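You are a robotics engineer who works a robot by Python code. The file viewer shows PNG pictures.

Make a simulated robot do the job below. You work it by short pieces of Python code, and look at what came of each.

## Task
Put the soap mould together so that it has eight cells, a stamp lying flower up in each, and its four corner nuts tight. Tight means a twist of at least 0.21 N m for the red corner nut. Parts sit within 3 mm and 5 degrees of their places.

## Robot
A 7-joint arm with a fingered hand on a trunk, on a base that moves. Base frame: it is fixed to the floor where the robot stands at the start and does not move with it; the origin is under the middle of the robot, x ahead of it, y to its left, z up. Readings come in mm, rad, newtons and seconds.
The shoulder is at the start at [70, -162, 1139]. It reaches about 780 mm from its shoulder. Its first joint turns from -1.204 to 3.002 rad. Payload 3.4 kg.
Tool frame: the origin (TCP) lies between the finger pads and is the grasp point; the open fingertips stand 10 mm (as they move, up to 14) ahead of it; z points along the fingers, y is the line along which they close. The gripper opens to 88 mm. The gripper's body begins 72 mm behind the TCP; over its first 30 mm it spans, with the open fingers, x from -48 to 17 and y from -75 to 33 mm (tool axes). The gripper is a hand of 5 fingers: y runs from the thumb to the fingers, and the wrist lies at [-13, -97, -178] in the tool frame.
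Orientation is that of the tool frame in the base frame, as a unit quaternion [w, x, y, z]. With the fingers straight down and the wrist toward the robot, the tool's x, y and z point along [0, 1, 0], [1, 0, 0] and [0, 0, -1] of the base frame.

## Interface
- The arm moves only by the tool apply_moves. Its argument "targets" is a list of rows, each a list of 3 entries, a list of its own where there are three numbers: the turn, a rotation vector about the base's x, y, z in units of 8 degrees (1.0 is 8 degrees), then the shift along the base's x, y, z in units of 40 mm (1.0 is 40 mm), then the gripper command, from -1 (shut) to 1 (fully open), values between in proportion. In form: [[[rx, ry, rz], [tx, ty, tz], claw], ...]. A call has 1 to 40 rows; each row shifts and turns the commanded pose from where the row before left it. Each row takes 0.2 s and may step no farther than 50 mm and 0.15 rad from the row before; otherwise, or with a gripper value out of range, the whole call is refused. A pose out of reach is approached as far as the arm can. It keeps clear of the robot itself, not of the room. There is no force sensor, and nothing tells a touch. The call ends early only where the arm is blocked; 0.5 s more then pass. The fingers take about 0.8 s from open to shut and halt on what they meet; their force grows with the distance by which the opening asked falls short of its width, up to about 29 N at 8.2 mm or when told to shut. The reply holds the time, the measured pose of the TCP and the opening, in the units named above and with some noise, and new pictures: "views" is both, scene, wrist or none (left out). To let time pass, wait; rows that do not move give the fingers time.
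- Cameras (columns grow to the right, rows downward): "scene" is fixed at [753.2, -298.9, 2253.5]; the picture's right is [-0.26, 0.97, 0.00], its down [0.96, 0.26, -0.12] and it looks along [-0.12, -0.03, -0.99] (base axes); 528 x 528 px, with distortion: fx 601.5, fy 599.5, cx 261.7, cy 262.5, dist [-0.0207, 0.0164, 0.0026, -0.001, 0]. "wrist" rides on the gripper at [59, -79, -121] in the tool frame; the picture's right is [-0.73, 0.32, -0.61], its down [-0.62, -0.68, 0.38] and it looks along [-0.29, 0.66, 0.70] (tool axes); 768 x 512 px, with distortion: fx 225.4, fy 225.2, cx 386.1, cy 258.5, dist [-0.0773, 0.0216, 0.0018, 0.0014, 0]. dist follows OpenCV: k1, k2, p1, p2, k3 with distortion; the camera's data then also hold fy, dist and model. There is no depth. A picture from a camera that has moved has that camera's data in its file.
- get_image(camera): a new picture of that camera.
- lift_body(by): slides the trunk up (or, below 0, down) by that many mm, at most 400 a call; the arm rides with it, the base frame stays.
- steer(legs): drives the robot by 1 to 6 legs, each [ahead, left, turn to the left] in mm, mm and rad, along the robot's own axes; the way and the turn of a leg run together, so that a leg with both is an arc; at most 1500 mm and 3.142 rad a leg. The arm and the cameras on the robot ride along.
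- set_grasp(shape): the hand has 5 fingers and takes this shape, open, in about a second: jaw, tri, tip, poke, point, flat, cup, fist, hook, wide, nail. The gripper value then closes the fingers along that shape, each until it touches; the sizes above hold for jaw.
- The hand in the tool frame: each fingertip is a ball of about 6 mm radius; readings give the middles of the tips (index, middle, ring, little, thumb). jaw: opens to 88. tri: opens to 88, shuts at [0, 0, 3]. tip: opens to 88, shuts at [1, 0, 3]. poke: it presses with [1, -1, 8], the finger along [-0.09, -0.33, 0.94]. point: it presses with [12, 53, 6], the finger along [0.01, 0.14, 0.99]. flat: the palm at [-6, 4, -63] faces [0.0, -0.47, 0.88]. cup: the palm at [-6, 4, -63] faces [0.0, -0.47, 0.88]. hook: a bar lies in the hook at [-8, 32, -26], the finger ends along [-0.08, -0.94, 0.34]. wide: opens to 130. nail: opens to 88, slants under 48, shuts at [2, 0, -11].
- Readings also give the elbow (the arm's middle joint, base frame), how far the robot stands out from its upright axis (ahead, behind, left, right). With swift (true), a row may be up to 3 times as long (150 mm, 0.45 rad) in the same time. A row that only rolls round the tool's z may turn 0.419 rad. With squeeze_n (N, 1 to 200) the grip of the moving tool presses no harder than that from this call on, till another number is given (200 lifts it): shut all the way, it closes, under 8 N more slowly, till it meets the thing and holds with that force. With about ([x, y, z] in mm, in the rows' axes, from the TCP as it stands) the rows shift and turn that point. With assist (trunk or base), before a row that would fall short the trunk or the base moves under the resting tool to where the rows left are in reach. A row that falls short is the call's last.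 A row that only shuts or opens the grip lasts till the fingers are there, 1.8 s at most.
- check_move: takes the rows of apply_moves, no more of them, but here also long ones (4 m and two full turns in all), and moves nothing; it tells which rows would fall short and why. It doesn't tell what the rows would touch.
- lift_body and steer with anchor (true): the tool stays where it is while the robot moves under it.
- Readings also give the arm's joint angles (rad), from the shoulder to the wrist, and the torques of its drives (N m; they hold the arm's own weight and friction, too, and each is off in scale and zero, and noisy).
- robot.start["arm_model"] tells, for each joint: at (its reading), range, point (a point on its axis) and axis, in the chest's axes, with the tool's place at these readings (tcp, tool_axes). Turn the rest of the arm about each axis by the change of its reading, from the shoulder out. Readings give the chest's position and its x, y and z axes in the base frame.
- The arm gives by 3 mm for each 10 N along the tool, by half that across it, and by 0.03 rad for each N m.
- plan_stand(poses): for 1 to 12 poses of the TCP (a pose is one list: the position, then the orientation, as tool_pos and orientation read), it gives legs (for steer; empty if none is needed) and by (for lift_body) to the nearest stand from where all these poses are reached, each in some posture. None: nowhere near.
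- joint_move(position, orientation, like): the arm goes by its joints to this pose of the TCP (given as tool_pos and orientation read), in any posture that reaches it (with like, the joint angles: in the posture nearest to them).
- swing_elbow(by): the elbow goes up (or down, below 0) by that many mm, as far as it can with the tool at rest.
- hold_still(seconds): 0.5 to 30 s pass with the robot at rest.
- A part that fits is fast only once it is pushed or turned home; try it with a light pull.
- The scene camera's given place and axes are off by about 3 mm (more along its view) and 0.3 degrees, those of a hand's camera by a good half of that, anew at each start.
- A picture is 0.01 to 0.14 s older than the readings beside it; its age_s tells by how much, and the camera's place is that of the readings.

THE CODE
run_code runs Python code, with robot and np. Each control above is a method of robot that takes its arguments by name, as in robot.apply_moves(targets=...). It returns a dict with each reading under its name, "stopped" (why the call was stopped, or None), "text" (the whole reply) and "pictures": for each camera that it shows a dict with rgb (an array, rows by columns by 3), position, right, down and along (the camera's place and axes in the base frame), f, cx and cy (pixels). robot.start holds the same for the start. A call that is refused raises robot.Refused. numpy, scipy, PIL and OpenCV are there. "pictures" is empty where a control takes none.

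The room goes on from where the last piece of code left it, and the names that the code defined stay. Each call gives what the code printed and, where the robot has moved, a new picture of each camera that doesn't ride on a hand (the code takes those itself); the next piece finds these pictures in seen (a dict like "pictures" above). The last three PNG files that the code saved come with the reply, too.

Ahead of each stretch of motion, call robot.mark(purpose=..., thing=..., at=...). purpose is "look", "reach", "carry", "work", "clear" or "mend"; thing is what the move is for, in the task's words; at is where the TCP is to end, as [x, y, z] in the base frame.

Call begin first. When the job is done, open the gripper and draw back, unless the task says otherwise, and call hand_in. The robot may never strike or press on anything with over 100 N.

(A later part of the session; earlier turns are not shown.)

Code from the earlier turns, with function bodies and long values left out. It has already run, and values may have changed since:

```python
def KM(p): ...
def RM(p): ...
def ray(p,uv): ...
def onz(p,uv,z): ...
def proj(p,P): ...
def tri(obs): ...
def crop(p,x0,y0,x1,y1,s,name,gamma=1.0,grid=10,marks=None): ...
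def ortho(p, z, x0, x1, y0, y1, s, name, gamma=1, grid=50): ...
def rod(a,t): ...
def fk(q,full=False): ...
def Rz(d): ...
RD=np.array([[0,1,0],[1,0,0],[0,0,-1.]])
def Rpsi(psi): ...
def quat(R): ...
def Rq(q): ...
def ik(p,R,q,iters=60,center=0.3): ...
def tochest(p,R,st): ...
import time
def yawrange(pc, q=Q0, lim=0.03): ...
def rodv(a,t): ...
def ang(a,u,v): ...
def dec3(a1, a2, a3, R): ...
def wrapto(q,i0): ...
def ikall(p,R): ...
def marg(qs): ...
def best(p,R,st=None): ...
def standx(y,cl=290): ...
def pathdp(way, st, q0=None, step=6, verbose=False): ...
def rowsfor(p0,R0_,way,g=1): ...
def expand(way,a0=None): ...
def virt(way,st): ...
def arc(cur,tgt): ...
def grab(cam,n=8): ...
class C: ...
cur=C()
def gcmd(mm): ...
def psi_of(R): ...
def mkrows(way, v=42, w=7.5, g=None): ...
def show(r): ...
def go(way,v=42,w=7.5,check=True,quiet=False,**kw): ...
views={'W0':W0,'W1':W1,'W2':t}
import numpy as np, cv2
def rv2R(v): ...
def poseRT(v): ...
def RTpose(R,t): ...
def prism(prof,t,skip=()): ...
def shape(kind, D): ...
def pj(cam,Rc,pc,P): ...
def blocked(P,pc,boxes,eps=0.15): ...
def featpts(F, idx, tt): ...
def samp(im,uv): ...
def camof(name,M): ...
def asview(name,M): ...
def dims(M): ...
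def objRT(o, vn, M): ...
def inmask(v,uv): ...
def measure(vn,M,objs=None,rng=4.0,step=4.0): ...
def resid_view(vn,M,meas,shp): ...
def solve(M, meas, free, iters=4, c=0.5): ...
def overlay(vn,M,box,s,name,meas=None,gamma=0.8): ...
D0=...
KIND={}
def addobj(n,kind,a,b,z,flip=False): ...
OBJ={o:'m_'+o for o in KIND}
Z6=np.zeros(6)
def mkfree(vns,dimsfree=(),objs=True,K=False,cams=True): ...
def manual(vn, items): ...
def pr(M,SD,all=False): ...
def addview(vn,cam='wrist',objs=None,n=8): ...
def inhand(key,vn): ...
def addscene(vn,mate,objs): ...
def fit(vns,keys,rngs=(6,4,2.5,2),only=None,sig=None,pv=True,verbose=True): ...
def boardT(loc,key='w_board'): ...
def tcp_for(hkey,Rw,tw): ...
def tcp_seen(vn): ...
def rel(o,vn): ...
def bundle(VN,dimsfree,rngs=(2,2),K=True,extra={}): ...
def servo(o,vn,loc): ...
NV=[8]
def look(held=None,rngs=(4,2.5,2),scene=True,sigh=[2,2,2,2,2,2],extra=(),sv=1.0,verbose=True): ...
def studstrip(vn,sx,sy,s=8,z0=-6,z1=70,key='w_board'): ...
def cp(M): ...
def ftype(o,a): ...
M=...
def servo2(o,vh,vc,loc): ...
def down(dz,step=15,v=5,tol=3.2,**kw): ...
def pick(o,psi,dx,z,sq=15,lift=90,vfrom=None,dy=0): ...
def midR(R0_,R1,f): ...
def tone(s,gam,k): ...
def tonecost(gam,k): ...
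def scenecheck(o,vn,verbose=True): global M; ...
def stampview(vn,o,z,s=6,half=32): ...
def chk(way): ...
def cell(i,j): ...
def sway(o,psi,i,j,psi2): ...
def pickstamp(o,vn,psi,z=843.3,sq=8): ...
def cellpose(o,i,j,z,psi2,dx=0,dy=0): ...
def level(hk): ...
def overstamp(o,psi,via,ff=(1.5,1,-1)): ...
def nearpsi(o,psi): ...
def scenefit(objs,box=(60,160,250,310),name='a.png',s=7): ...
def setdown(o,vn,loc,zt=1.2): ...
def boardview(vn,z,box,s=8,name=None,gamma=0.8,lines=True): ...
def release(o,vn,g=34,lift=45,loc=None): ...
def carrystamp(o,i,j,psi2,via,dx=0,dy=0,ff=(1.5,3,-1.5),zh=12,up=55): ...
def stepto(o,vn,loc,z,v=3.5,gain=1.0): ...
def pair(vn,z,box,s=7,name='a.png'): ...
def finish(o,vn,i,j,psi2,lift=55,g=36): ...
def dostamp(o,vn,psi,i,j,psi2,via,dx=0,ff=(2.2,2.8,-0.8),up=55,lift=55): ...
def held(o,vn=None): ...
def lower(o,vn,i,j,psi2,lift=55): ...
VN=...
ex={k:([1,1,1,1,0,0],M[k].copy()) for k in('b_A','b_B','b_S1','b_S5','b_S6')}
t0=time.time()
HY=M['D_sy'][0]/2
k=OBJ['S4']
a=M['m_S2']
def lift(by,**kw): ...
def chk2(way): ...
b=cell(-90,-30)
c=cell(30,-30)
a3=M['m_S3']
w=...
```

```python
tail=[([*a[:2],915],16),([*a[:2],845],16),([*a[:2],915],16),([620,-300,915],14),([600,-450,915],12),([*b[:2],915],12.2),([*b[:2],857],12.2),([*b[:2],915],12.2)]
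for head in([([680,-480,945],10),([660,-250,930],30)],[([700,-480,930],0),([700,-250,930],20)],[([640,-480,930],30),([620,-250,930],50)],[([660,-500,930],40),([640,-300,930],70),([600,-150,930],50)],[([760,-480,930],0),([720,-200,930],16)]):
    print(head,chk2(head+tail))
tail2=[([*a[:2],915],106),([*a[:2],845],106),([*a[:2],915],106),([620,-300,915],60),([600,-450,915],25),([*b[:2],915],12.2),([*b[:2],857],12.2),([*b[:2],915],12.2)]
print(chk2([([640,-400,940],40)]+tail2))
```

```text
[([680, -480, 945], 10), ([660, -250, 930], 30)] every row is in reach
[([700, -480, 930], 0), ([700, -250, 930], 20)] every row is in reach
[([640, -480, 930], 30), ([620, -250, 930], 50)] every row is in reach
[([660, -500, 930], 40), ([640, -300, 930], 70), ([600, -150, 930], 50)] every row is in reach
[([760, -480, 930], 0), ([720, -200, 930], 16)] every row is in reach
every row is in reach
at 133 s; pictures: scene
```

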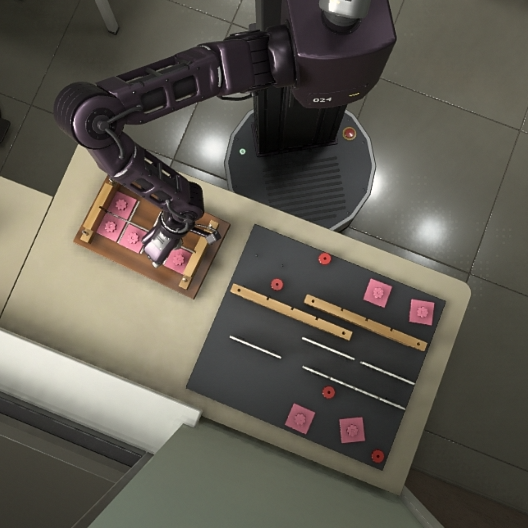

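```python
def pickstamp(o,vn,psi,hz=16.5,sq=7):
    a=M[OBJ[o]];R=Rpsi(psi);p=np.array([a[0],a[1],M['D_zm'][0]+hz])+R[:,1]*0.8-R[:,0]*0.8
    ps,Rs=tcp_seen(vn);pc,Rc=views[vn]['cmd'];off=pc-ps;Rk=R@Rs.T@Rc
    go([(p+off+[0,0,8],Rk,None,16),(p+off,Rk,None,8)])
    v2=look(None,extra=[(o,[.5,.5,0,.5,0,0])],scene=False,verbose=False);ps,Rs=tcp_seen(v2);a=M[OBJ[o]];p[:2]=a[:2]+(R[:,1]*0.8-R[:,0]*0.8)[:2];e=p-ps;print('miss',e.round(2))
    if e[2]<-0.4 or np.linalg.norm(e[:2])>2.0:
        go([(cur.p+[e[0]*0.8,e[1]*0.8,min(e[2],0)],cur.R)]);ps=ps+[e[0]*0.8,e[1]*0.8,min(e[2],0)]
    go([(cur.p,cur.R,-1)],squeeze_n=sq);f=np.array(cur.r['fingertips']);print(f[0],f[4])
    Rw,tw=poseRT(a+np.array([0,0,M['D_zm'][0],0,0,0]));Rh=R@RD
    M['h_'+o]=RTpose(Rh.T@Rw,Rh.T@(tw-ps));M['h_'+o][3]=(M['h_'+o][3]+45)%90-45;OBJ[o]='h_'+o;print(M['h_'+o].round(1))
def liftstamp(o,i,j):
    b=cell(i,j);robot.mark(purpose='carry',thing='stamp',at=[round(b[0]),round(b[1]),857])
    r=go([(cur.p+[0,0,7],cur.R,None,7),(cur.p+[0,0,28],cur.R,None,14)]);f=np.array(r['fingertips']);print(f[0],f[4])
    h=M[OBJ[o]];h[0]=(f[0,1]+f[4,1])/2+0.3;h[1]=1.8
    vn=look(o,rngs=(3,2.5,2),sigh=[1.5,1.5,.7,3,1.5,1.5],scene=False)
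    overlay(vn,M,(290,240,430,380),6,'b.png',1)
    return vn,held(o) and M[OBJ[o]][2]>-17.4
def bring(o,i,j,psi2,via,dx=0,ff=(1.8,2.5,-0.8),zc=917):
    loc=cellpose(o,i,j,12,psi2,dx=dx)
    p,R=tcp_for(OBJ[o],*boardT(loc,OBJ['board']));p=p+ff;print(np.round(loc,1),p.round(1),round(psi_of(R),1))
    r=go([([cur.p[0],cur.p[1],900],cur.R,None,20)]+via+[([p[0],p[1],zc],R,None,25),(p+[0,0,22],R,None,18),(p,R,None,12)],v=32,w=6)
    if r is None or not held(o): return None,False
    return look(o,sigh=[.7,.7,.4,1.5,.7,.7]),True
psi=nearpsi('S2',16)
vn=overstamp('S2',psi,[([680,-480,945],10),([660,-250,930],30)],ff=(1,1,-0.5))
pickstamp('S2',vn,nearpsi('S2',16))
vn,ok=liftstamp('S2',-90,-30);print(ok)
```

```text
t 138.7 pos [584.7, -71.5, 865.6] d [-2.4 -0.9  0.1] psi 15.8 dR [ 0.1  0.2 -0.1] gap 38.0 stopped None
   q [1.401, 0.117, -2.011, 1.604, 0.707, -1.306, 1.969] tq [12.08, 0.48, 4.35, -0.14, -0.42, -0.1, 0.02]
W60 {'W60': (238, 0.2)} {'W60': 0}
   v_W60 [-0.65 -0.17 -0.27 -0.06  0.02  0.04] [0.13 0.2  0.12 0.06 0.06 0.05]
   m_S2 [586.2  -71.67   0.    83.76   0.     0.  ] [0.15 0.23 0.   0.39 0.   0.  ]
tcp-stamp [ -1.3  -0.5 865.9] 15.9
t 139.6 pos [587.7, -71.7, 845.8] d [-1.7 -1.1  1.3] psi 16.4 dR [0.1 0.3 0.1] gap 38.1 stopped None
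   q [1.358, 0.108, -2.026, 1.553, 0.667, -1.271, 1.962] tq [11.67, -0.65, 4.23, -0.52, -0.44, 0.05, -0.02]
miss [ 0.15  0.63 -1.04]
t 140.1 pos [587.9, -71.3, 844.3] d [-1.6 -1.2  0.9] psi 16.4 dR [0.1 0.3 0.1] gap 38.0 stopped None
   q [1.356, 0.106, -2.025, 1.548, 0.667, -1.269, 1.962] tq [11.71, -0.7, 4.08, -0.38, -0.31, -0.03, 0.01]
t 141.7 pos [587.7, -71.3, 844.2] d [-1.8 -1.2  0.8] psi 16.4 dR [0.1 0.3 0.1] gap 22.4 stopped None
   q [1.356, 0.106, -2.026, 1.55, 0.667, -1.269, 1.962] tq [11.86, -0.34, 3.96, -0.47, -0.32, -0.03, 0.01]
[-0.9 15.8  3.5] [ -0.3 -17.8   1.9]
[ -0.7   0.9 -16.5 -22.5   0.    0. ]
t 142.7 pos [588.0, -71.9, 872.5] d [-1.5 -1.8  1.1] psi 16.4 dR [0.1 0.3 0.1] gap 22.8 stopped None
   q [1.414, 0.124, -2.005, 1.611, 0.714, -1.302, 1.955] tq [12.64, -0.53, 4.53, -0.65, -0.3, -0.08, -0.03]
[-0.9 15.8  3.5] [ -0.3 -17.8   1.9]
W62 {'W62': (229, 0.19)} {'W62': 55}
   h_S2_62 [ -0.94   0.87 -16.54 -22.18   0.29  -0.24] [0.28 0.22 0.45 0.46 0.91 0.57]
   v_W62 [ 0.15 -1.05 -0.81 -0.06 -0.03 -0.02] [0.14 0.21 0.14 0.06 0.06 0.05]
   rel [-544.15  -99.95   15.89   94.51    0.36   -0.09]
True
at 143 s; pictures: scene, b.png
```

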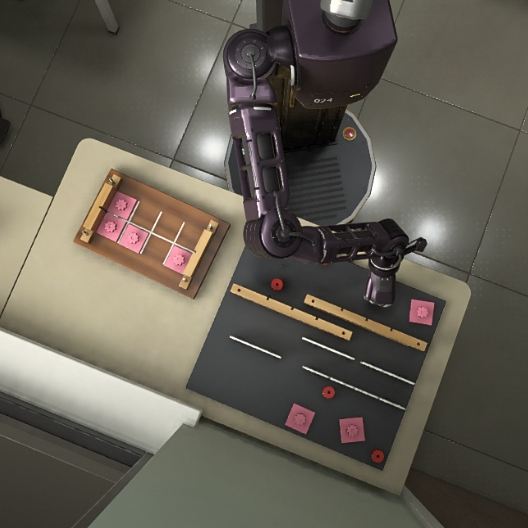

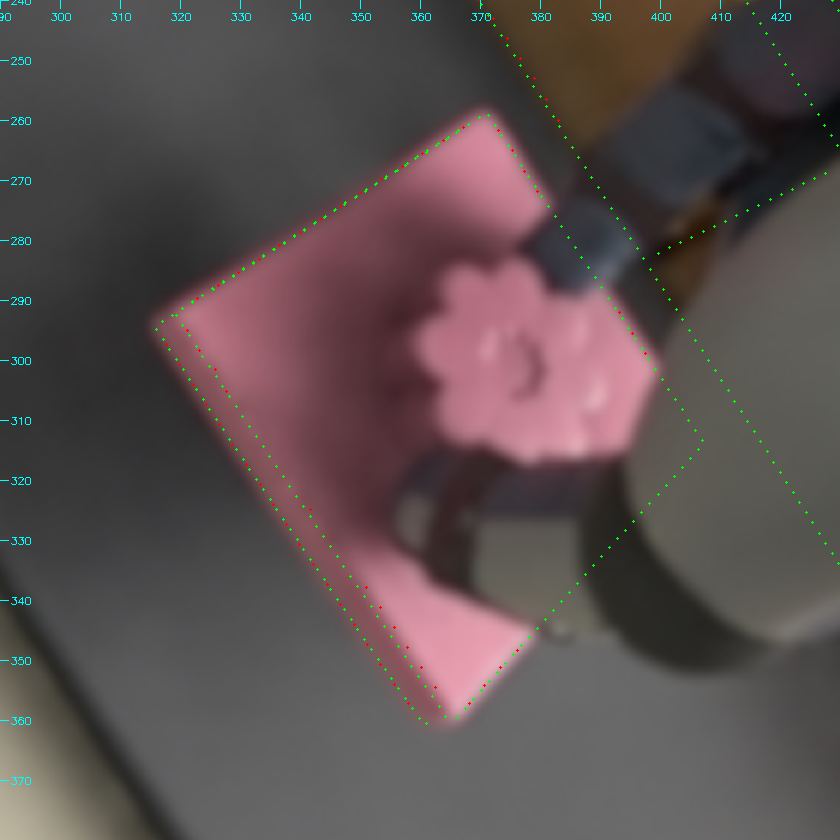

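```python
vn,ok=bring('S2',-90,-30,12.2,[([605,-160,918],15),([620,-300,920],14),([600,-450,920],12.5)],dx=2.5,zc=920)
if ok: v1,ok=lower('S2',vn,-90,-30,12.2)
```

```text
[-87.5 -30.   12.   90.    0.    0. ] [ 576.  -531.2  867.5] 11.8
t 148.4 pos [574.6, -533.3, 868.7] d [-1.4 -2.1  1.2] psi 11.6 dR [-0.1  0.3 -0.2] gap 20.5 stopped None
   q [1.384, 1.723, -2.253, 2.306, 0.105, -0.77, 1.574] tq [1.73, 2.01, 3.1, 0.75, -0.19, 0.15, 0.04]
W63 {'W63': (520, 0.48), 'S63': (5, 0.24)} {'W63': 37, 'S63': 5}
   h_S2_63 [ -0.23   2.42 -16.41 -23.03   0.48  -0.12] [0.25 0.18 0.34 0.47 0.63 0.65]
   v_W63 [-0.23 -1.64  0.63 -0.06  0.02  0.07] [0.07 0.07 0.07 0.03 0.06 0.03]
   rel [-88.56 -30.03  13.17  88.9   -0.07   0.33]
t 149.5 pos [576.2, -532.0, 860.1] d [ 0.1 -2.1  0.5] psi 12.9 dR [ 0.   0.3 -0. ] gap 20.2 stopped None
   q [1.297, 1.689, -2.204, 2.278, 0.047, -0.742, 1.63] tq [1.99, 3.59, 2.8, 1.09, -0.24, 0.05, 0.02]
W64 {'W64': (568, 0.48), 'S64': (4, 0.61)} {'W64': 39, 'S64': 4}
   h_S2_64 [ -0.21   3.76 -16.41 -23.51   0.55  -0.25] [0.23 0.17 0.28 0.47 0.48 0.48]
   v_W64 [-0.59 -1.14 -0.42  0.01  0.12  0.09] [0.06 0.06 0.07 0.03 0.06 0.03]
   rel [-90.87 -29.64   4.59  89.77   0.22   0.36]
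t 150.4 pos [575.7, -534.3, 857.5] d [-0.2 -3.6  1.4] psi 12.9 dR [ 0.   0.2 -0.2] gap 20.1 stopped None
   q [1.295, 1.679, -2.217, 2.265, 0.026, -0.738, 1.649] tq [0.72, 3.23, 2.21, 0.74, 0.01, 0.21, -0.02]
W65 {'W65': (565, 0.44), 'S65': (4, 0.18)} {'W65': 44, 'S65': 4}
   h_S2_65 [ -0.74   5.08 -16.79 -23.07   0.35  -0.32] [0.19 0.14 0.25 0.36 0.46 0.37]
   v_W65 [ 0.1  -1.37  1.44 -0.04  0.13 -0.01] [0.06 0.06 0.07 0.03 0.05 0.03]
   rel [-91.15 -30.26   1.36  90.2   -0.     0.14]
t 152.5 pos [574.2, -532.5, 912.3] d [-1.7 -1.8  1.2] psi 12.9 dR [ 0.   0.3 -0.2] gap 35.8 stopped None
   q [1.276, 1.829, -1.995, 2.402, 0.321, -0.777, 1.367] tq [0.53, 3.15, 3.03, 0.43, -0.31, 0.26, 0.06]
W66 {'W66': (469, 0.22), 'S66': (81, 0.14)} {'W66': 0, 'S66': 0}
   v_W66 [ 0.88 -2.03 -0.05 -0.05 -0.01  0.14] [0.15 0.19 0.1  0.03 0.07 0.03]
   b_S2 [-90.95 -30.13   0.7   89.74   0.     0.  ] [0.18 0.21 0.   0.52 0.   0.  ]
   w_board2 [ 587.01 -624.41  839.79 -100.23    0.      0.  ] [0.12 0.16 0.   0.05 0.   0.  ]
at 152 s; pictures: scene, a.png
```

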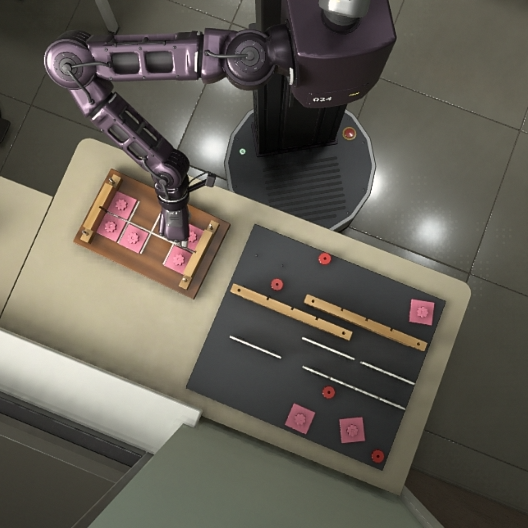

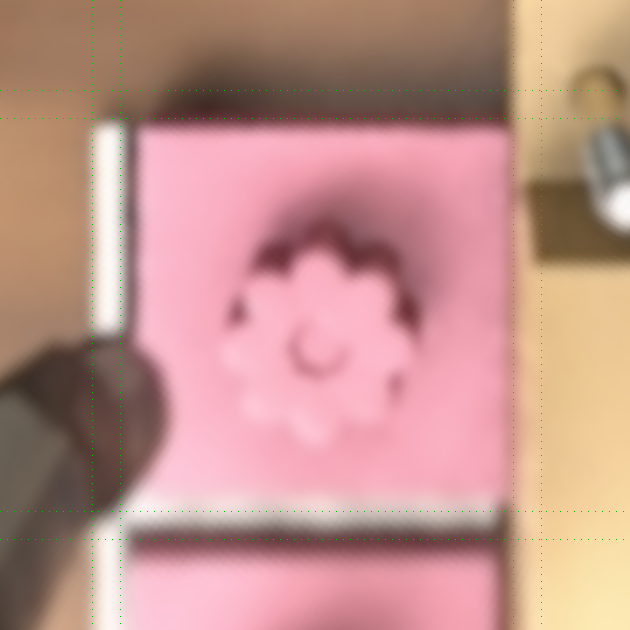

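```python
def pickstamp(o,vn,psi,hz=16.5,sq=6,ox=0.4):
    a=M[OBJ[o]];R=Rpsi(psi);p=np.array([a[0],a[1],M['D_zm'][0]+hz])+R[:,1]*0.8+R[:,0]*ox
    ps,Rs=tcp_seen(vn);pc,Rc=views[vn]['cmd'];off=pc-ps;Rk=R@Rs.T@Rc
    go([(p+off+[0,0,8],Rk,None,16),(p+off+[0,0,-0.4],Rk,None,8)])
    v2=look(None,extra=[(o,[.5,.5,0,.5,0,0])],scene=False,verbose=False);ps,Rs=tcp_seen(v2);a=M[OBJ[o]];p[:2]=a[:2]+(R[:,1]*0.8+R[:,0]*ox)[:2];e=p-ps;print('miss',e.round(2),'in tool',(R.T@e).round(2))
    if e[2]<-0.5 or abs(R[:,0]@e)>0.8 or np.linalg.norm(e[:2])>2.0:
        go([(cur.p+[e[0],e[1],min(e[2],0)],cur.R)]);ps=ps+[e[0],e[1],min(e[2],0)]
    go([(cur.p,cur.R,-1)],squeeze_n=sq);f=np.array(cur.r['fingertips']);print(f[0],f[4])
    Rw,tw=poseRT(a+np.array([0,0,M['D_zm'][0],0,0,0]));Rh=R@RD
    M['h_'+o]=RTpose(Rh.T@Rw,Rh.T@(tw-ps));M['h_'+o][3]=(M['h_'+o][3]+45)%90-45;OBJ[o]='h_'+o;print(M['h_'+o].round(1))
def liftstamp(o,i,j):
    b=cell(i,j);robot.mark(purpose='carry',thing='stamp',at=[round(b[0]),round(b[1]),857])
    r=go([(cur.p+[0,0,7],cur.R,None,7),(cur.p+[0,0,28],cur.R,None,14)]);f=np.array(r['fingertips']);print(f[0],f[4])
    h=M[OBJ[o]];h[0]=(f[0,1]+f[4,1])/2+0.3;h[1]=0.6
    vn=look(o,rngs=(3,2.5,2),sigh=[1.5,1.5,.7,3,1.5,1.5],scene=False)
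    overlay(vn,M,(290,240,430,380),6,'b.png',1)
    return vn,held(o) and M[OBJ[o]][2]>-17.4
psi=nearpsi('S3',28)
vn=overstamp('S3',psi,[([610,-450,925],18),([625,-300,925],25),([615,-100,920],28)],ff=(2,1.3,-0.5))
if vn:
    pickstamp('S3',vn,nearpsi('S3',28))
    vn,ok=liftstamp('S3',30,-30);print(ok)
```

```text
t 157.5 pos [604.5, 38.1, 865.6] d [-0.2 -1.9  0.1] psi 28.4 dR [ 0.3  0.1 -0.1] gap 37.9 stopped None
   q [1.182, -0.124, -1.656, 1.03, 0.602, -1.133, 1.361] tq [13.2, -1.45, 3.79, 0.56, -0.27, 0.16, 0.04]
W67 {'W67': (89, 0.17)} {'W67': 0}
   v_W67 [-0.88  0.05  0.11  0.07 -0.02 -0.04] [0.68 0.89 0.47 0.12 0.14 0.14]
   m_S3 [602.9   38.91   0.    96.11   0.     0.  ] [0.53 0.9  0.   0.38 0.   0.  ]
tcp-stamp [  0.3  -1.5 865.9] 28.5
t 158.4 pos [604.0, 38.5, 845.3] d [-0.9 -3.7  1.3] psi 28.4 dR [-0.   0.1 -0.2] gap 37.9 stopped None
   q [1.119, -0.157, -1.609, 0.941, 0.543, -1.103, 1.312] tq [12.4, -2.77, 3.34, 0.82, -0.4, 0.17, 0.03]
miss [ 0.01  0.71 -0.8 ] in tool [0.62 0.35 0.8 ]
t 159.1 pos [604.6, 40.9, 844.7] d [-0.3 -2.   1.4] psi 28.4 dR [-0.1 -0.  -0.2] gap 38.1 stopped None
   q [1.117, -0.164, -1.611, 0.927, 0.541, -1.096, 1.312] tq [11.61, -2.2, 2.73, 0.82, -0.26, 0.18, 0.05]
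t 160.2 pos [604.0, 41.2, 846.0] d [-0.9 -1.7  2.7] psi 28.5 dR [ 0.  -0.1 -0.1] gap 18.3 stopped None
   q [1.117, -0.162, -1.611, 0.929, 0.541, -1.096, 1.312] tq [10.77, -2.13, 2.35, 0.18, -0.04, 0.19, -0.01]
[ 0.6 11.8  3.8] [  0.1 -22.8   2.7]
[ -0.8  -0.4 -16.5 -22.5   0.    0. ]
t 161.4 pos [603.2, 39.1, 872.7] d [-1.7 -3.8  1.4] psi 28.5 dR [ 0.1 -0.  -0.1] gap 19.7 stopped None
   q [1.157, -0.129, -1.58, 1.03, 0.562, -1.175, 1.311] tq [12.94, -1.81, 3.71, 0.88, -0.28, 0.18, 0.02]
[ 0.1 13.5  4.2] [ -0.2 -20.8   2.5]
W69 {'W69': (101, 0.14)} {'W69': 55}
   h_S3_69 [ -3.91  -1.3  -16.79 -22.36   0.45  -0.04] [0.3  0.24 0.49 0.49 0.96 0.61]
   v_W69 [-1.23  0.15 -1.65  0.08  0.01 -0.06] [0.81 1.   0.64 0.12 0.15 0.14]
   rel [-653.1  -104.6    14.95  106.33    0.16   -0.05]
True
at 161 s; pictures: scene, b.png
```

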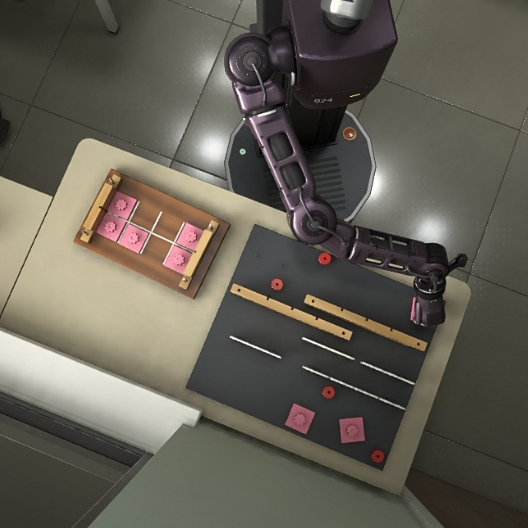

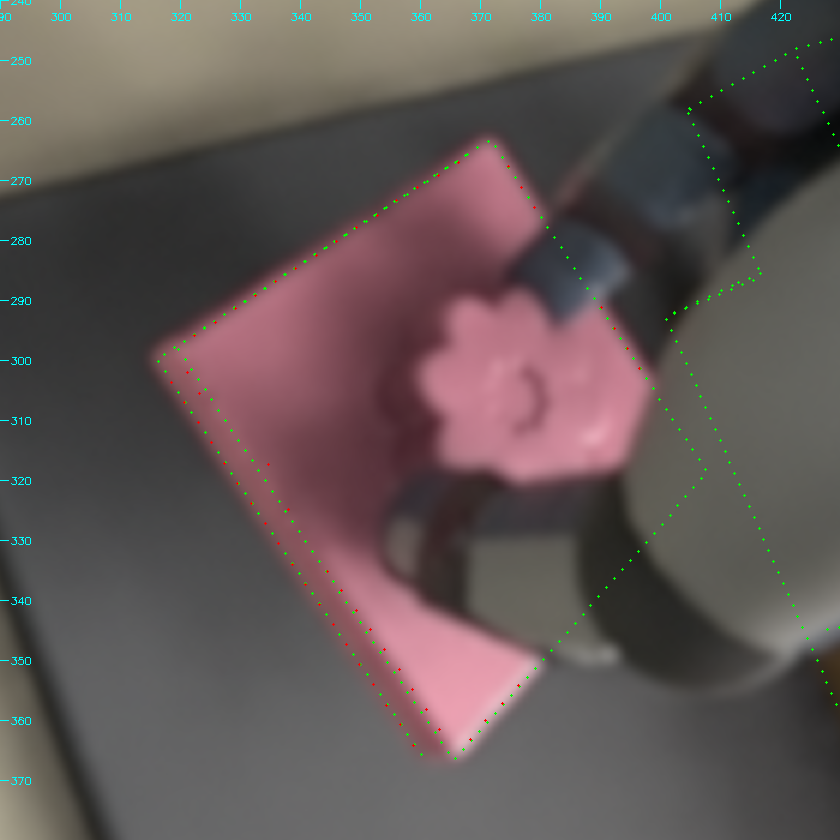

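```python
r=go([([585,-100,876],25),([582,-300,880],20),([592,-395,905],16)],v=36,w=6);f=np.array(r['fingertips']);print(f[0],f[4])
vn=look('S3',rngs=(3,2.5,2),sigh=[1.5,1.5,.5,2,1,1],scene=False)
h=M[OBJ['S3']]
if held('S3') and abs(h[1])<3:
    loc=cellpose('S3',30,-30,12,12.2)
    p,R=tcp_for(OBJ['S3'],*boardT(loc,OBJ['board']));p=p+[1.5,2.5,-0.8]
    r=go([([598,-440,920],14,None,25),([590,-540,920],12.5),(p+[5,30,35],R),(p+[0,0,14],R,None,20),(p,R,None,10)],v=32,w=6)
    if r and held('S3'):
        vn=look('S3',sigh=[1,1,.4,1.5,.7,.7])
        v1,ok=lower('S3',vn,30,-30,12.2,lift=70)
```

```text
t 165.2 pos [590.7, -398.3, 905.1] d [-1.3 -3.3  0.1] psi 15.9 dR [ 0.3  0.4 -0.1] gap 19.0 stopped None
   q [1.515, 1.285, -2.206, 2.431, 0.298, -1.155, 1.724] tq [5.21, 0.4, 3.37, 0.77, -0.35, 0.04, 0.02]
[ 0.2 14.5  2.8] [  0.6 -19.6   2.3]
W70 {'W70': (667, 0.27)} {'W70': 51}
   h_S3_70 [ -3.58  -1.31 -16.82 -22.14   0.87   0.24] [0.26 0.21 0.39 0.46 0.78 0.53]
   v_W70 [-0.62 -0.74 -0.28  0.06  0.04  0.1 ] [0.09 0.13 0.08 0.04 0.05 0.03]
   rel [-219.76  -40.35   49.8    94.16    1.13    0.63]
t 168.7 pos [555.2, -646.1, 869.7] d [-1.7 -2.3  1.9] psi 12.1 dR [0.3 0.1 0.2] gap 19.8 stopped None
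   q [1.403, 2.051, -2.236, 2.107, 0.342, -0.353, 1.11] tq [-2.49, 1.97, 3.54, 0.49, -0.02, 0.26, 0.03]
W71 {'W71': (705, 0.4), 'S71': (13, 0.09)} {'W71': 39, 'S71': 13}
   h_S3_71 [ -3.14  -1.11 -16.91 -22.92   0.88   0.36] [0.24 0.18 0.34 0.49 0.64 0.64]
   v_W71 [-0.94 -0.8   0.12 -0.02  0.03 -0.04] [0.05 0.12 0.05 0.05 0.05 0.02]
   rel [ 30.96 -29.55  12.49  89.28   0.16   0.23]
t 169.6 pos [554.2, -645.5, 862.4] d [-2.3 -2.6  1.9] psi 12.6 dR [ 0.3  0.1 -0. ] gap 19.8 stopped None
   q [1.442, 2.044, -2.285, 2.087, 0.314, -0.342, 1.117] tq [-1.81, 1.5, 3.36, 0.1, -0.06, 0.38, 0.05]
W72 {'W72': (726, 0.39), 'S72': (13, 0.04)} {'W72': 46, 'S72': 13}
   h_S3_72 [ -3.28  -1.16 -16.95 -22.86   0.91   0.72] [0.17 0.15 0.24 0.37 0.44 0.37]
   v_W72 [ 0.71 -0.17  0.01 -0.08 -0.   -0.07] [0.04 0.11 0.05 0.05 0.04 0.03]
   rel [ 30.03 -30.54   5.52  89.87   0.26   0.59]
t 170.4 pos [556.0, -646.0, 857.7] d [-1.2 -2.9  1.6] psi 12.6 dR [ 0.4  0.2 -0.2] gap 19.8 stopped None
   q [1.463, 2.039, -2.307, 2.075, 0.304, -0.34, 1.124] tq [-1.83, 2.23, 3.21, 0.23, -0.08, 0.31, 0.04]
W73 {'W73': (542, 0.58), 'S73': (9, 0.09)} {'W73': 48, 'S73': 9}
   h_S3_73 [ -3.16  -1.25 -17.08 -22.84   0.96   0.86] [0.19 0.15 0.26 0.36 0.45 0.36]
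   v_W73 [-1.66 -0.75  1.78  0.21 -0.12 -0.05] [0.07 0.14 0.06 0.06 0.07 0.03]
   rel [ 30.26 -32.17   1.71  89.84   0.51   0.8 ]
CHECK
at 170 s; pictures: scene, a.png
```

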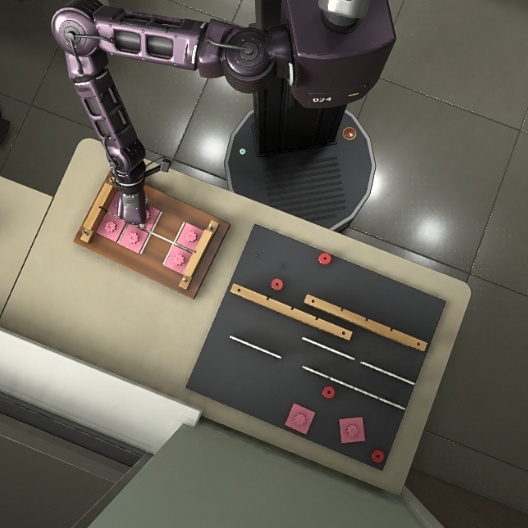

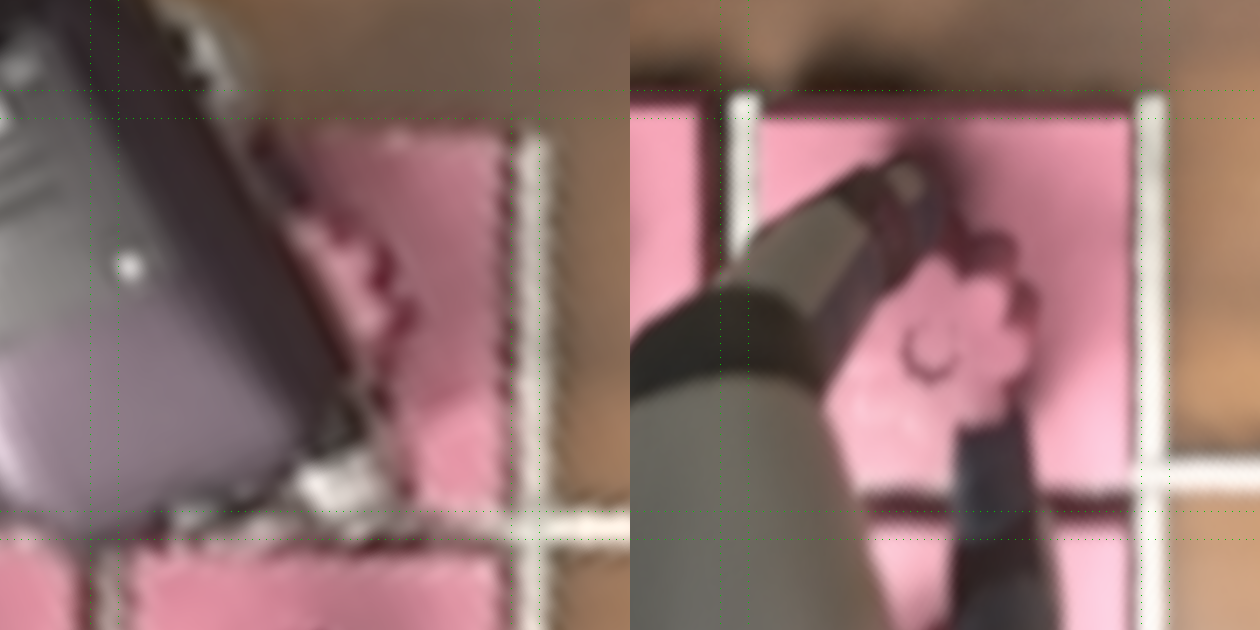

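```python
vn='W73'
def refit(vn,held=None,sigh=[.5,.5,.3,1,.5,.5],starts=None):
    best_=None;k=views[vn]['objs'].get(held) if held else None;h0=M[k].copy() if k else None
    for d in starts or[(0,0,0),(1.2,0,0),(-1.2,0,0),(0,-1.2,0),(0,1.2,0)]:
        M['v_'+vn][:]=[*d,0,0,0]
        if k: M[k][:]=h0
        me=fit([vn],[k] if k else [],rngs=(2.5,2),sig={k:sigh},verbose=False)
        shp={kk:shape(kk,dims(M))[1] for kk in set(KIND.values())};rr=resid_view(vn,M,me[vn],shp);sc=np.exp(-0.5*(rr/0.5)**2).sum()
        print(d,round(sc),M['v_'+vn].round(2))
        if best_ is None or sc>best_[0]: best_=(sc,M['v_'+vn].copy(),M[k].copy() if k else None)
    M['v_'+vn][:]=best_[1]
    if k: M[k][:]=best_[2];print('rel',rel(held,vn).round(2))
refit(vn,'S3',starts=[(0,0,0),(1.2,0,0)])
pair(vn,7.2,(-15,75,-75,15))
```

```text
(0, 0, 0) 325 [-1.67 -0.66  1.75  0.15 -0.16 -0.05]
(1.2, 0, 0) 516 [ 1.38 -0.85  1.68  0.03 -0.13 -0.01]
rel [ 29.97 -29.05   1.68  89.9    0.39   0.75]
at 170 s; pictures: a.png
```

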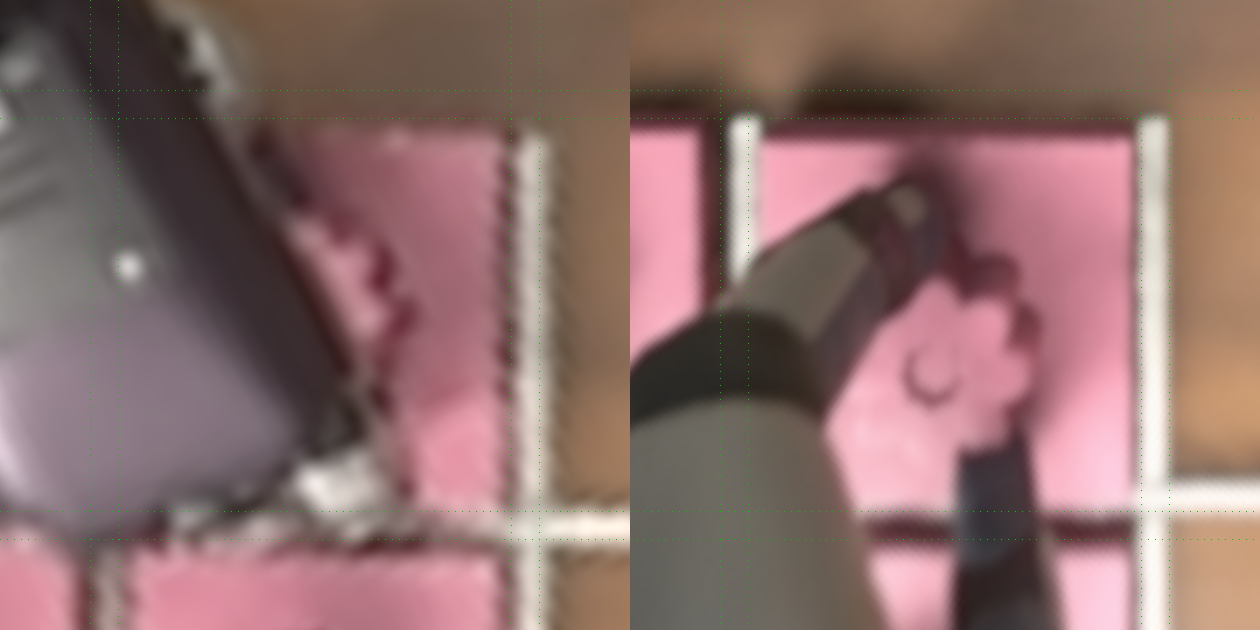

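```python
def look(held=None,rngs=(4,2.5,2),scene=True,sigh=[2,2,2,2,2,2],extra=(),sv=1.0,verbose=True):
    n=NV[0];NV[0]+=1;vn='W%d'%n;sn='S%d'%n;ob=dict(OBJ);keys=[]
    if held:
        k='h_%s_%d'%(held,n);M[k]=M[OBJ[held]].copy();OBJ[held]=ob[held]=k;keys=[k]
    addview(vn,objs=ob,n=6);vns=[vn]
    if scene: addscene(sn,vn,ob);vns.append(sn)
    fr={k:(sigh,M[k].copy()) for k in keys};fr['v_'+vn]=([sv,sv,sv,.15,.15,.15],Z6)
    for e,sg in extra: fr[ob[e]]=(sg,M[ob[e]].copy())
    init={k:M[k].copy() for k in fr}
    starts=[np.zeros(3)];pv=LAST[0]
    if pv and np.linalg.norm(views[pv]['cmd'][0]-cur.p)<70:
        d=tcp_seen(pv)[0]+cur.p-views[pv]['cmd'][0]-tcp_seen(vn)[0]
        if 0.6<np.linalg.norm(d)<5: starts.append(d)
    shp={kk:shape(kk,dims(M))[1] for kk in set(KIND.values())};res=[]
    for i in range(6):
        if i>=len(starts): break
        for k in fr: M[k][:]=init[k]
        M['v_'+vn][:3]=starts[i]
        for rng in rngs:
            me={x:measure(x,M,rng=rng if x[0]=='W' else max(1.2,rng/2.5),objs=None if x[0]=='W' else [held]+[e for e,_ in extra]) for x in vns}
            me={k:v for k,v in me.items() if v}
            SD,st=solve(M,me,fr,iters=3,c=max(0.35,rng/6))
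        rr=resid_view(vn,M,me[vn],shp);res.append((np.exp(-0.5*(rr/0.5)**2).sum(),{k:M[k].copy() for k in fr},SD,st,me))
        if i==len(starts)-1 and i<2 and min(x[3][vn][1] for x in res)>0.45: starts+=[np.array(d) for d in((1.3,0,0),(-1.3,0,0),(0,1.3,0),(0,-1.3,0))]
    sc,vals,SD,st,me=max(res,key=lambda x:x[0])
    for k in vals: M[k][:]=vals[k]
    LAST[0]=vn
    if verbose:
        print(vn,st,{x:len(m.get(held,[])) for x,m in me.items()},[round(x[0]) for x in res])
        for k in fr: print('  ',k,M[k].round(2),SD[k].round(2))
        if held: print('   rel',rel(held,vn).round(2))
    return vn
LAST=['W73']
v1=release('S3',vn,g=36,lift=75)
scenefit(['S1','S2','S3','S4','S5','S6'],name=None)
a=M['m_L2'];psi=a[3]+90+7;t_=np.r_[a[:2],0]+Rpsi(a[3]+90)[:,0]*8
robot.mark(purpose='reach',thing='first long wall of the soap mould',at=[round(t_[0]),round(t_[1]),860])
r=go([([660,-450,945],12,1.0)],v=38)
r=robot.set_grasp(shape='jaw');cur.r=r;cur.g=1.0
r=go([(t_+[0,-20,930],psi,gcmd(42)),(t_+[1.5,2,905],psi,None,20)],v=38)
vn=look(None,extra=[('L2',[2,2,0,1,0,0])],scene=False)
overlay(vn,M,(150,120,540,480),3.4,'a.png',1)
sn=scenefit(['S1','S2','S3','S4','S5','S6','A','B'],name=None)
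boardview(sn,7,(-150,150,-95,95),5,'b.png')
```

```text
t 172.6 pos [555.1, -644.4, 932.8] d [-2.1 -1.3  1.7] psi 12.6 dR [ 0.3  0.1 -0.2] gap 36.8 stopped None
   q [1.1, 2.138, -1.868, 2.231, 0.597, -0.34, 0.977] tq [-2.39, 5.43, 3.31, -0.62, -0.03, 0.45, 0.01]
W74 {'W74': (464, 0.27), 'S74': (86, 0.14)} {'W74': 0, 'S74': 0} [389]
   v_W74 [ 0.63 -1.22 -1.1   0.08 -0.04  0.  ] [0.18 0.25 0.1  0.04 0.06 0.04]
   b_S3 [ 30.28 -28.94   0.7   90.     0.     0.  ] [0.17 0.21 0.   0.54 0.   0.  ]
   w_board2 [ 587.01 -624.55  839.79 -100.21    0.      0.  ] [0.12 0.19 0.   0.05 0.   0.  ]
{'S75': (189, 0.13)}
   b_S1 [90.72 29.07  1.2  90.38  0.    0.  ] [0.36 0.38 0.84]
   b_S2 [-92.23 -30.72   0.7   90.09   0.     0.  ] [0.42 0.27 0.85]
   b_S3 [ 31.   -28.89   0.7   90.51   0.     0.  ] [0.42 0.3  0.91]
   b_S4 [-91.02  30.8    0.7   90.52   0.     0.  ] [0.4  0.27 0.85]
   b_S5 [ 90.93 -29.18   1.27  90.97   0.     0.  ] [2. 2. 2.]
   b_S6 [29.99 30.83  0.71 89.67  0.    0.  ] [0.39 0.26 0.76]
   w_board2 [ 587.04 -624.37  839.79 -100.41    0.      0.  ] [0.13 0.28 0.1 ]
t 174.5 pos [658.7, -452.7, 947.0] d [-1.3 -2.7  2. ] psi 11.9 dR [ 0.  -0.2 -0.1] gap 81.2 stopped None
   q [1.274, 1.491, -1.684, 2.26, 0.625, -1.018, 1.321] tq [4.37, 3.77, 4.08, 0.46, -0.39, 0.32, 0.07]
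t 178.2 pos [685.2, -250.2, 906.1] d [-0.8 -2.   1.1] psi -0.2 dR [-0.  -0.2  0. ] gap 42.3 stopped None
   q [1.513, 0.663, -2.014, 1.897, 0.695, -1.319, 1.96] tq [11.67, 1.12, 4.11, -0.19, -0.42, -0.04, 0.03]
W76 {'W76': (757, 0.21)} {'W76': 0} [674]
   v_W76 [ 0.49 -0.35  0.62 -0.    0.03  0.02] [0.05 0.13 0.08 0.03 0.04 0.02]
   m_L2 [ 683.56 -257.88    0.    -97.33    0.      0.  ] [0.08 0.2  0.   0.04 0.   0.  ]
{'S77': (256, 0.14)}
   b_S1 [90.78 28.49  1.2  90.28  0.    0.  ] [0.34 0.34 0.84]
   b_S2 [-92.23 -29.97   0.7   90.01   0.     0.  ] [2.   0.69 1.88]
   b_S3 [ 29.29 -29.46   0.7   89.79   0.     0.  ] [0.39 0.28 0.84]
   b_S4 [-91.13  31.13   0.7   89.87   0.     0.  ] [0.39 0.35 0.88]
   b_S5 [ 91.12 -29.28   1.27  90.79   0.     0.  ] [0.34 0.33 0.79]
   b_S6 [30.06 30.53  0.71 89.41  0.    0.  ] [0.37 0.26 0.76]
   b_A [-128.37    0.13    0.83   89.78    0.      0.  ] [0.37 0.82 0.45]
   b_B [128.1   -0.6    1.65 -90.19   0.     0.  ] [0.29 0.37 0.18]
   w_board2 [ 587.16 -624.5   839.79 -100.07    0.      0.  ] [0.17 0.25 0.1 ]
at 178 s; pictures: scene, a.png, b.png
```

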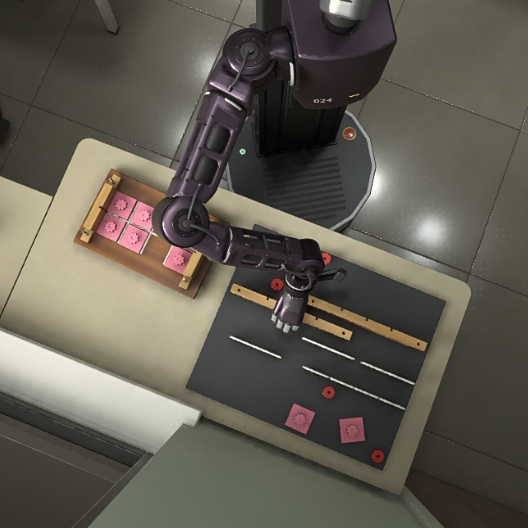

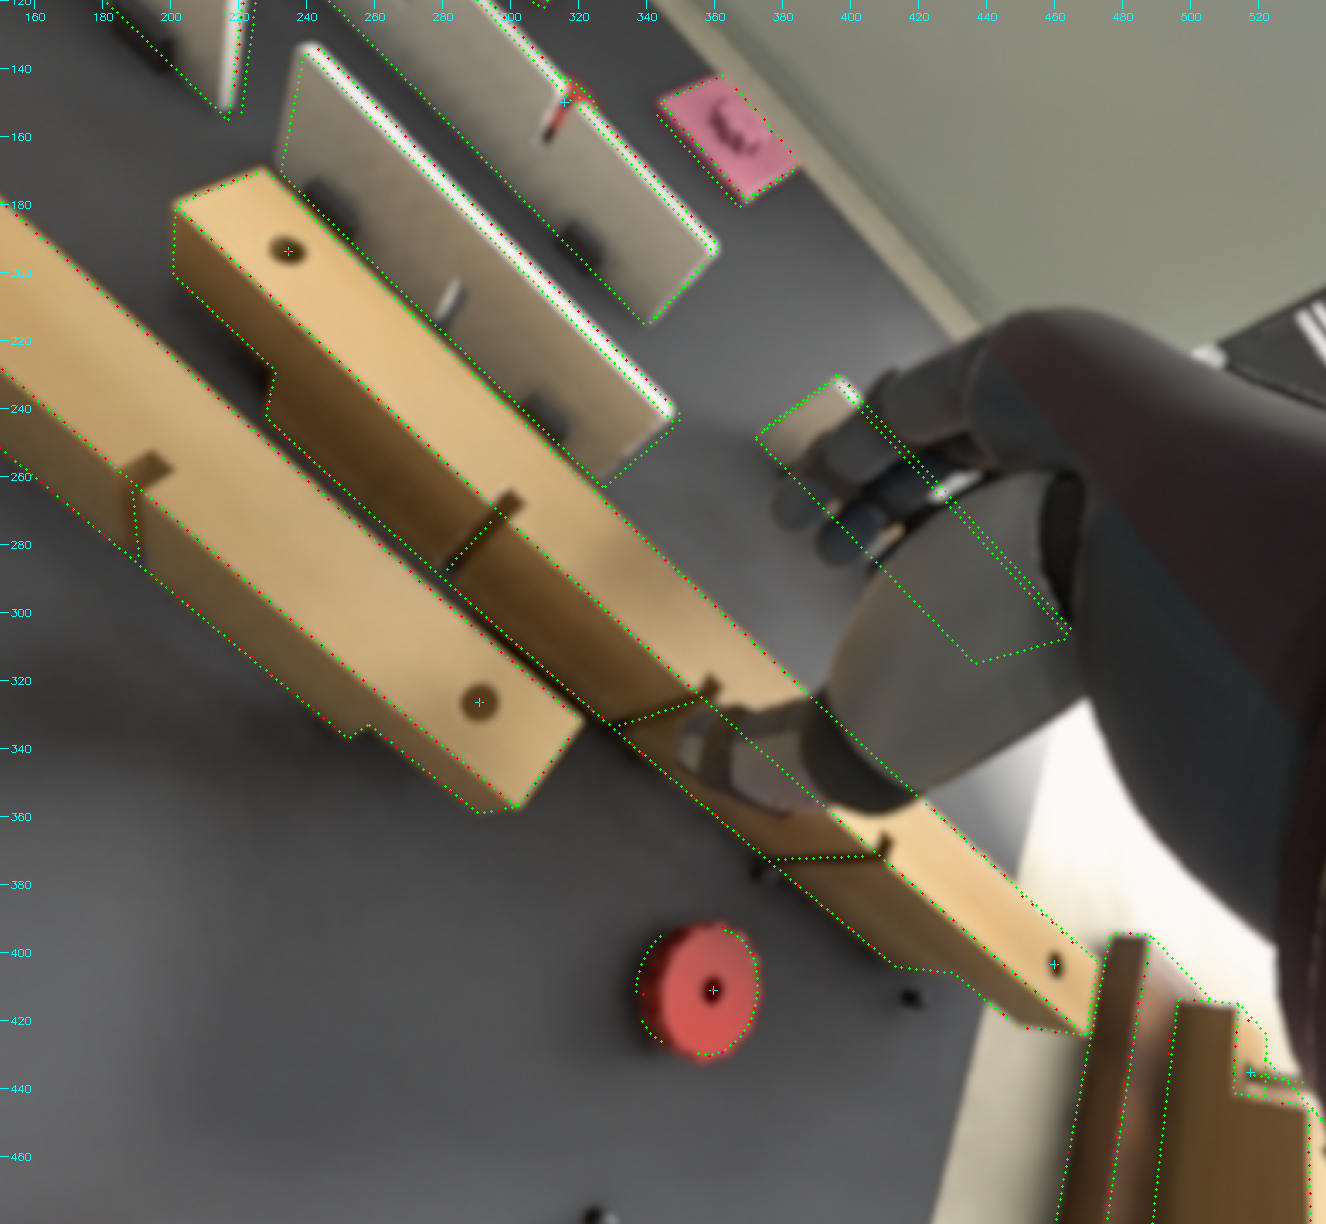

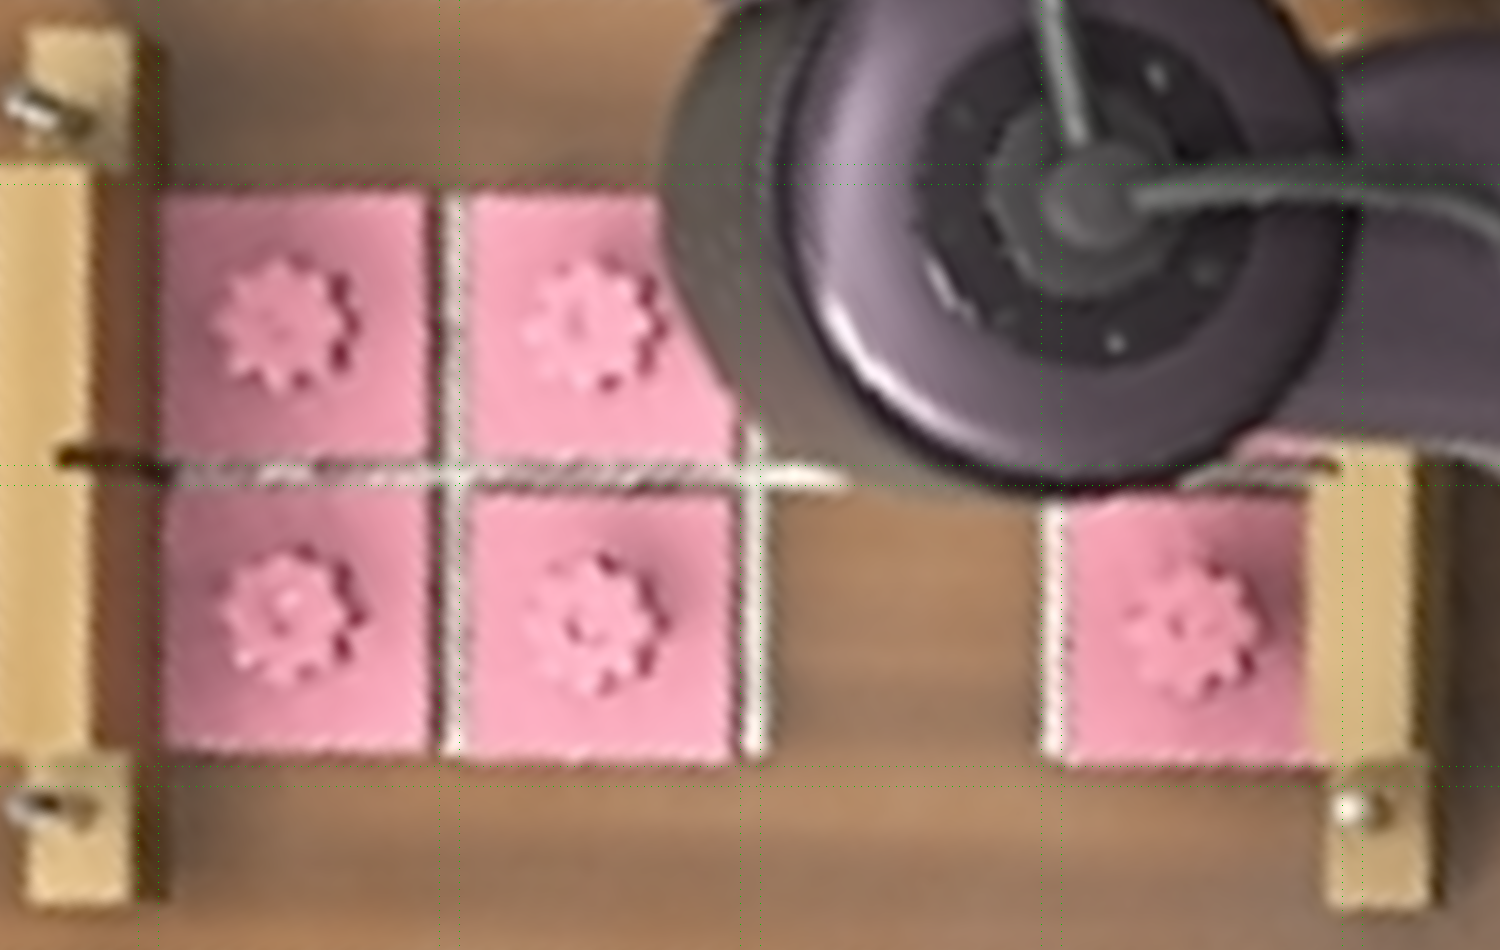

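```python
pick('L2',M['m_L2'][3]+90+7,8,860,vfrom=vn,dy=1.5)
b=boardT([0,HY,32,0,0,0],OBJ['board'])[1]
robot.mark(purpose='carry',thing='first long wall of the soap mould',at=[round(x) for x in b])
r=go([(cur.p+[0,0,10],cur.R,None,10),(cur.p+[0,0,62],cur.R,None,26)]);print(r['fingertips'])
vn=look('L2',rngs=(7,5,3,2),sigh=[3]*6)
overlay(vn,M,(150,120,540,480),3.4,'a.png',1)
```

```text
off [ 2.33  2.2  -1.02]
t 179.2 pos [685.8, -250.4, 860.4] d [-0.8 -2.   1.4] psi -0.7 dR [ 0.1  0.1 -0.4] gap 42.3 stopped None
   q [1.452, 0.604, -2.1, 1.798, 0.628, -1.236, 2.042] tq [11.12, 0.57, 4.0, -0.22, -0.39, -0.08, 0.01]
t 181.2 pos [684.0, -251.6, 860.4] d [-2.6 -3.2  1.4] psi -0.6 dR [ 0.1  0.1 -0.3] gap 11.2 stopped None
   q [1.452, 0.606, -2.098, 1.799, 0.627, -1.236, 2.042] tq [10.89, 1.11, 3.54, -0.17, -0.17, 0.11, 0.0]
[[5.2, 12.0, 4.1], [-10.3, 11.6, 2.6], [-22.5, 8.4, 1.3], [-35.8, 7.9, -9.9], [0.1, -16.5, 3.1]]
[ -1.5  -8.  -31.7 -97.    0.    0. ]
t 182.3 pos [684.3, -250.4, 922.3] d [-2.3 -2.   1.3] psi -0.6 dR [ 0.2 -0.1 -0.3] gap 10.5 stopped None
   q [1.581, 0.658, -2.059, 1.916, 0.742, -1.306, 1.981] tq [12.22, 0.28, 4.75, -0.5, -0.47, -0.1, 0.05]
[[5.2, 12.0, 4.1], [-10.3, 11.6, 2.6], [-22.5, 8.4, 1.3], [-35.8, 7.9, -9.9], [1.1, -15.6, 3.1]]
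W78 {'W78': (734, 0.2), 'S78': (51, 0.08)} {'W78': 219, 'S78': 51} [660, 660]
   h_L2_78 [ -3.73  -6.79 -32.64 -98.53  -1.35  -0.23] [0.11 0.12 0.11 0.05 0.12 0.07]
   v_W78 [-0.6  -0.61  0.87  0.13  0.05  0.09] [0.07 0.17 0.1  0.03 0.05 0.02]
   rel [-377.28   27.94   50.54    1.01   -1.45   -0.07]
at 182 s; pictures: scene, a.png
```

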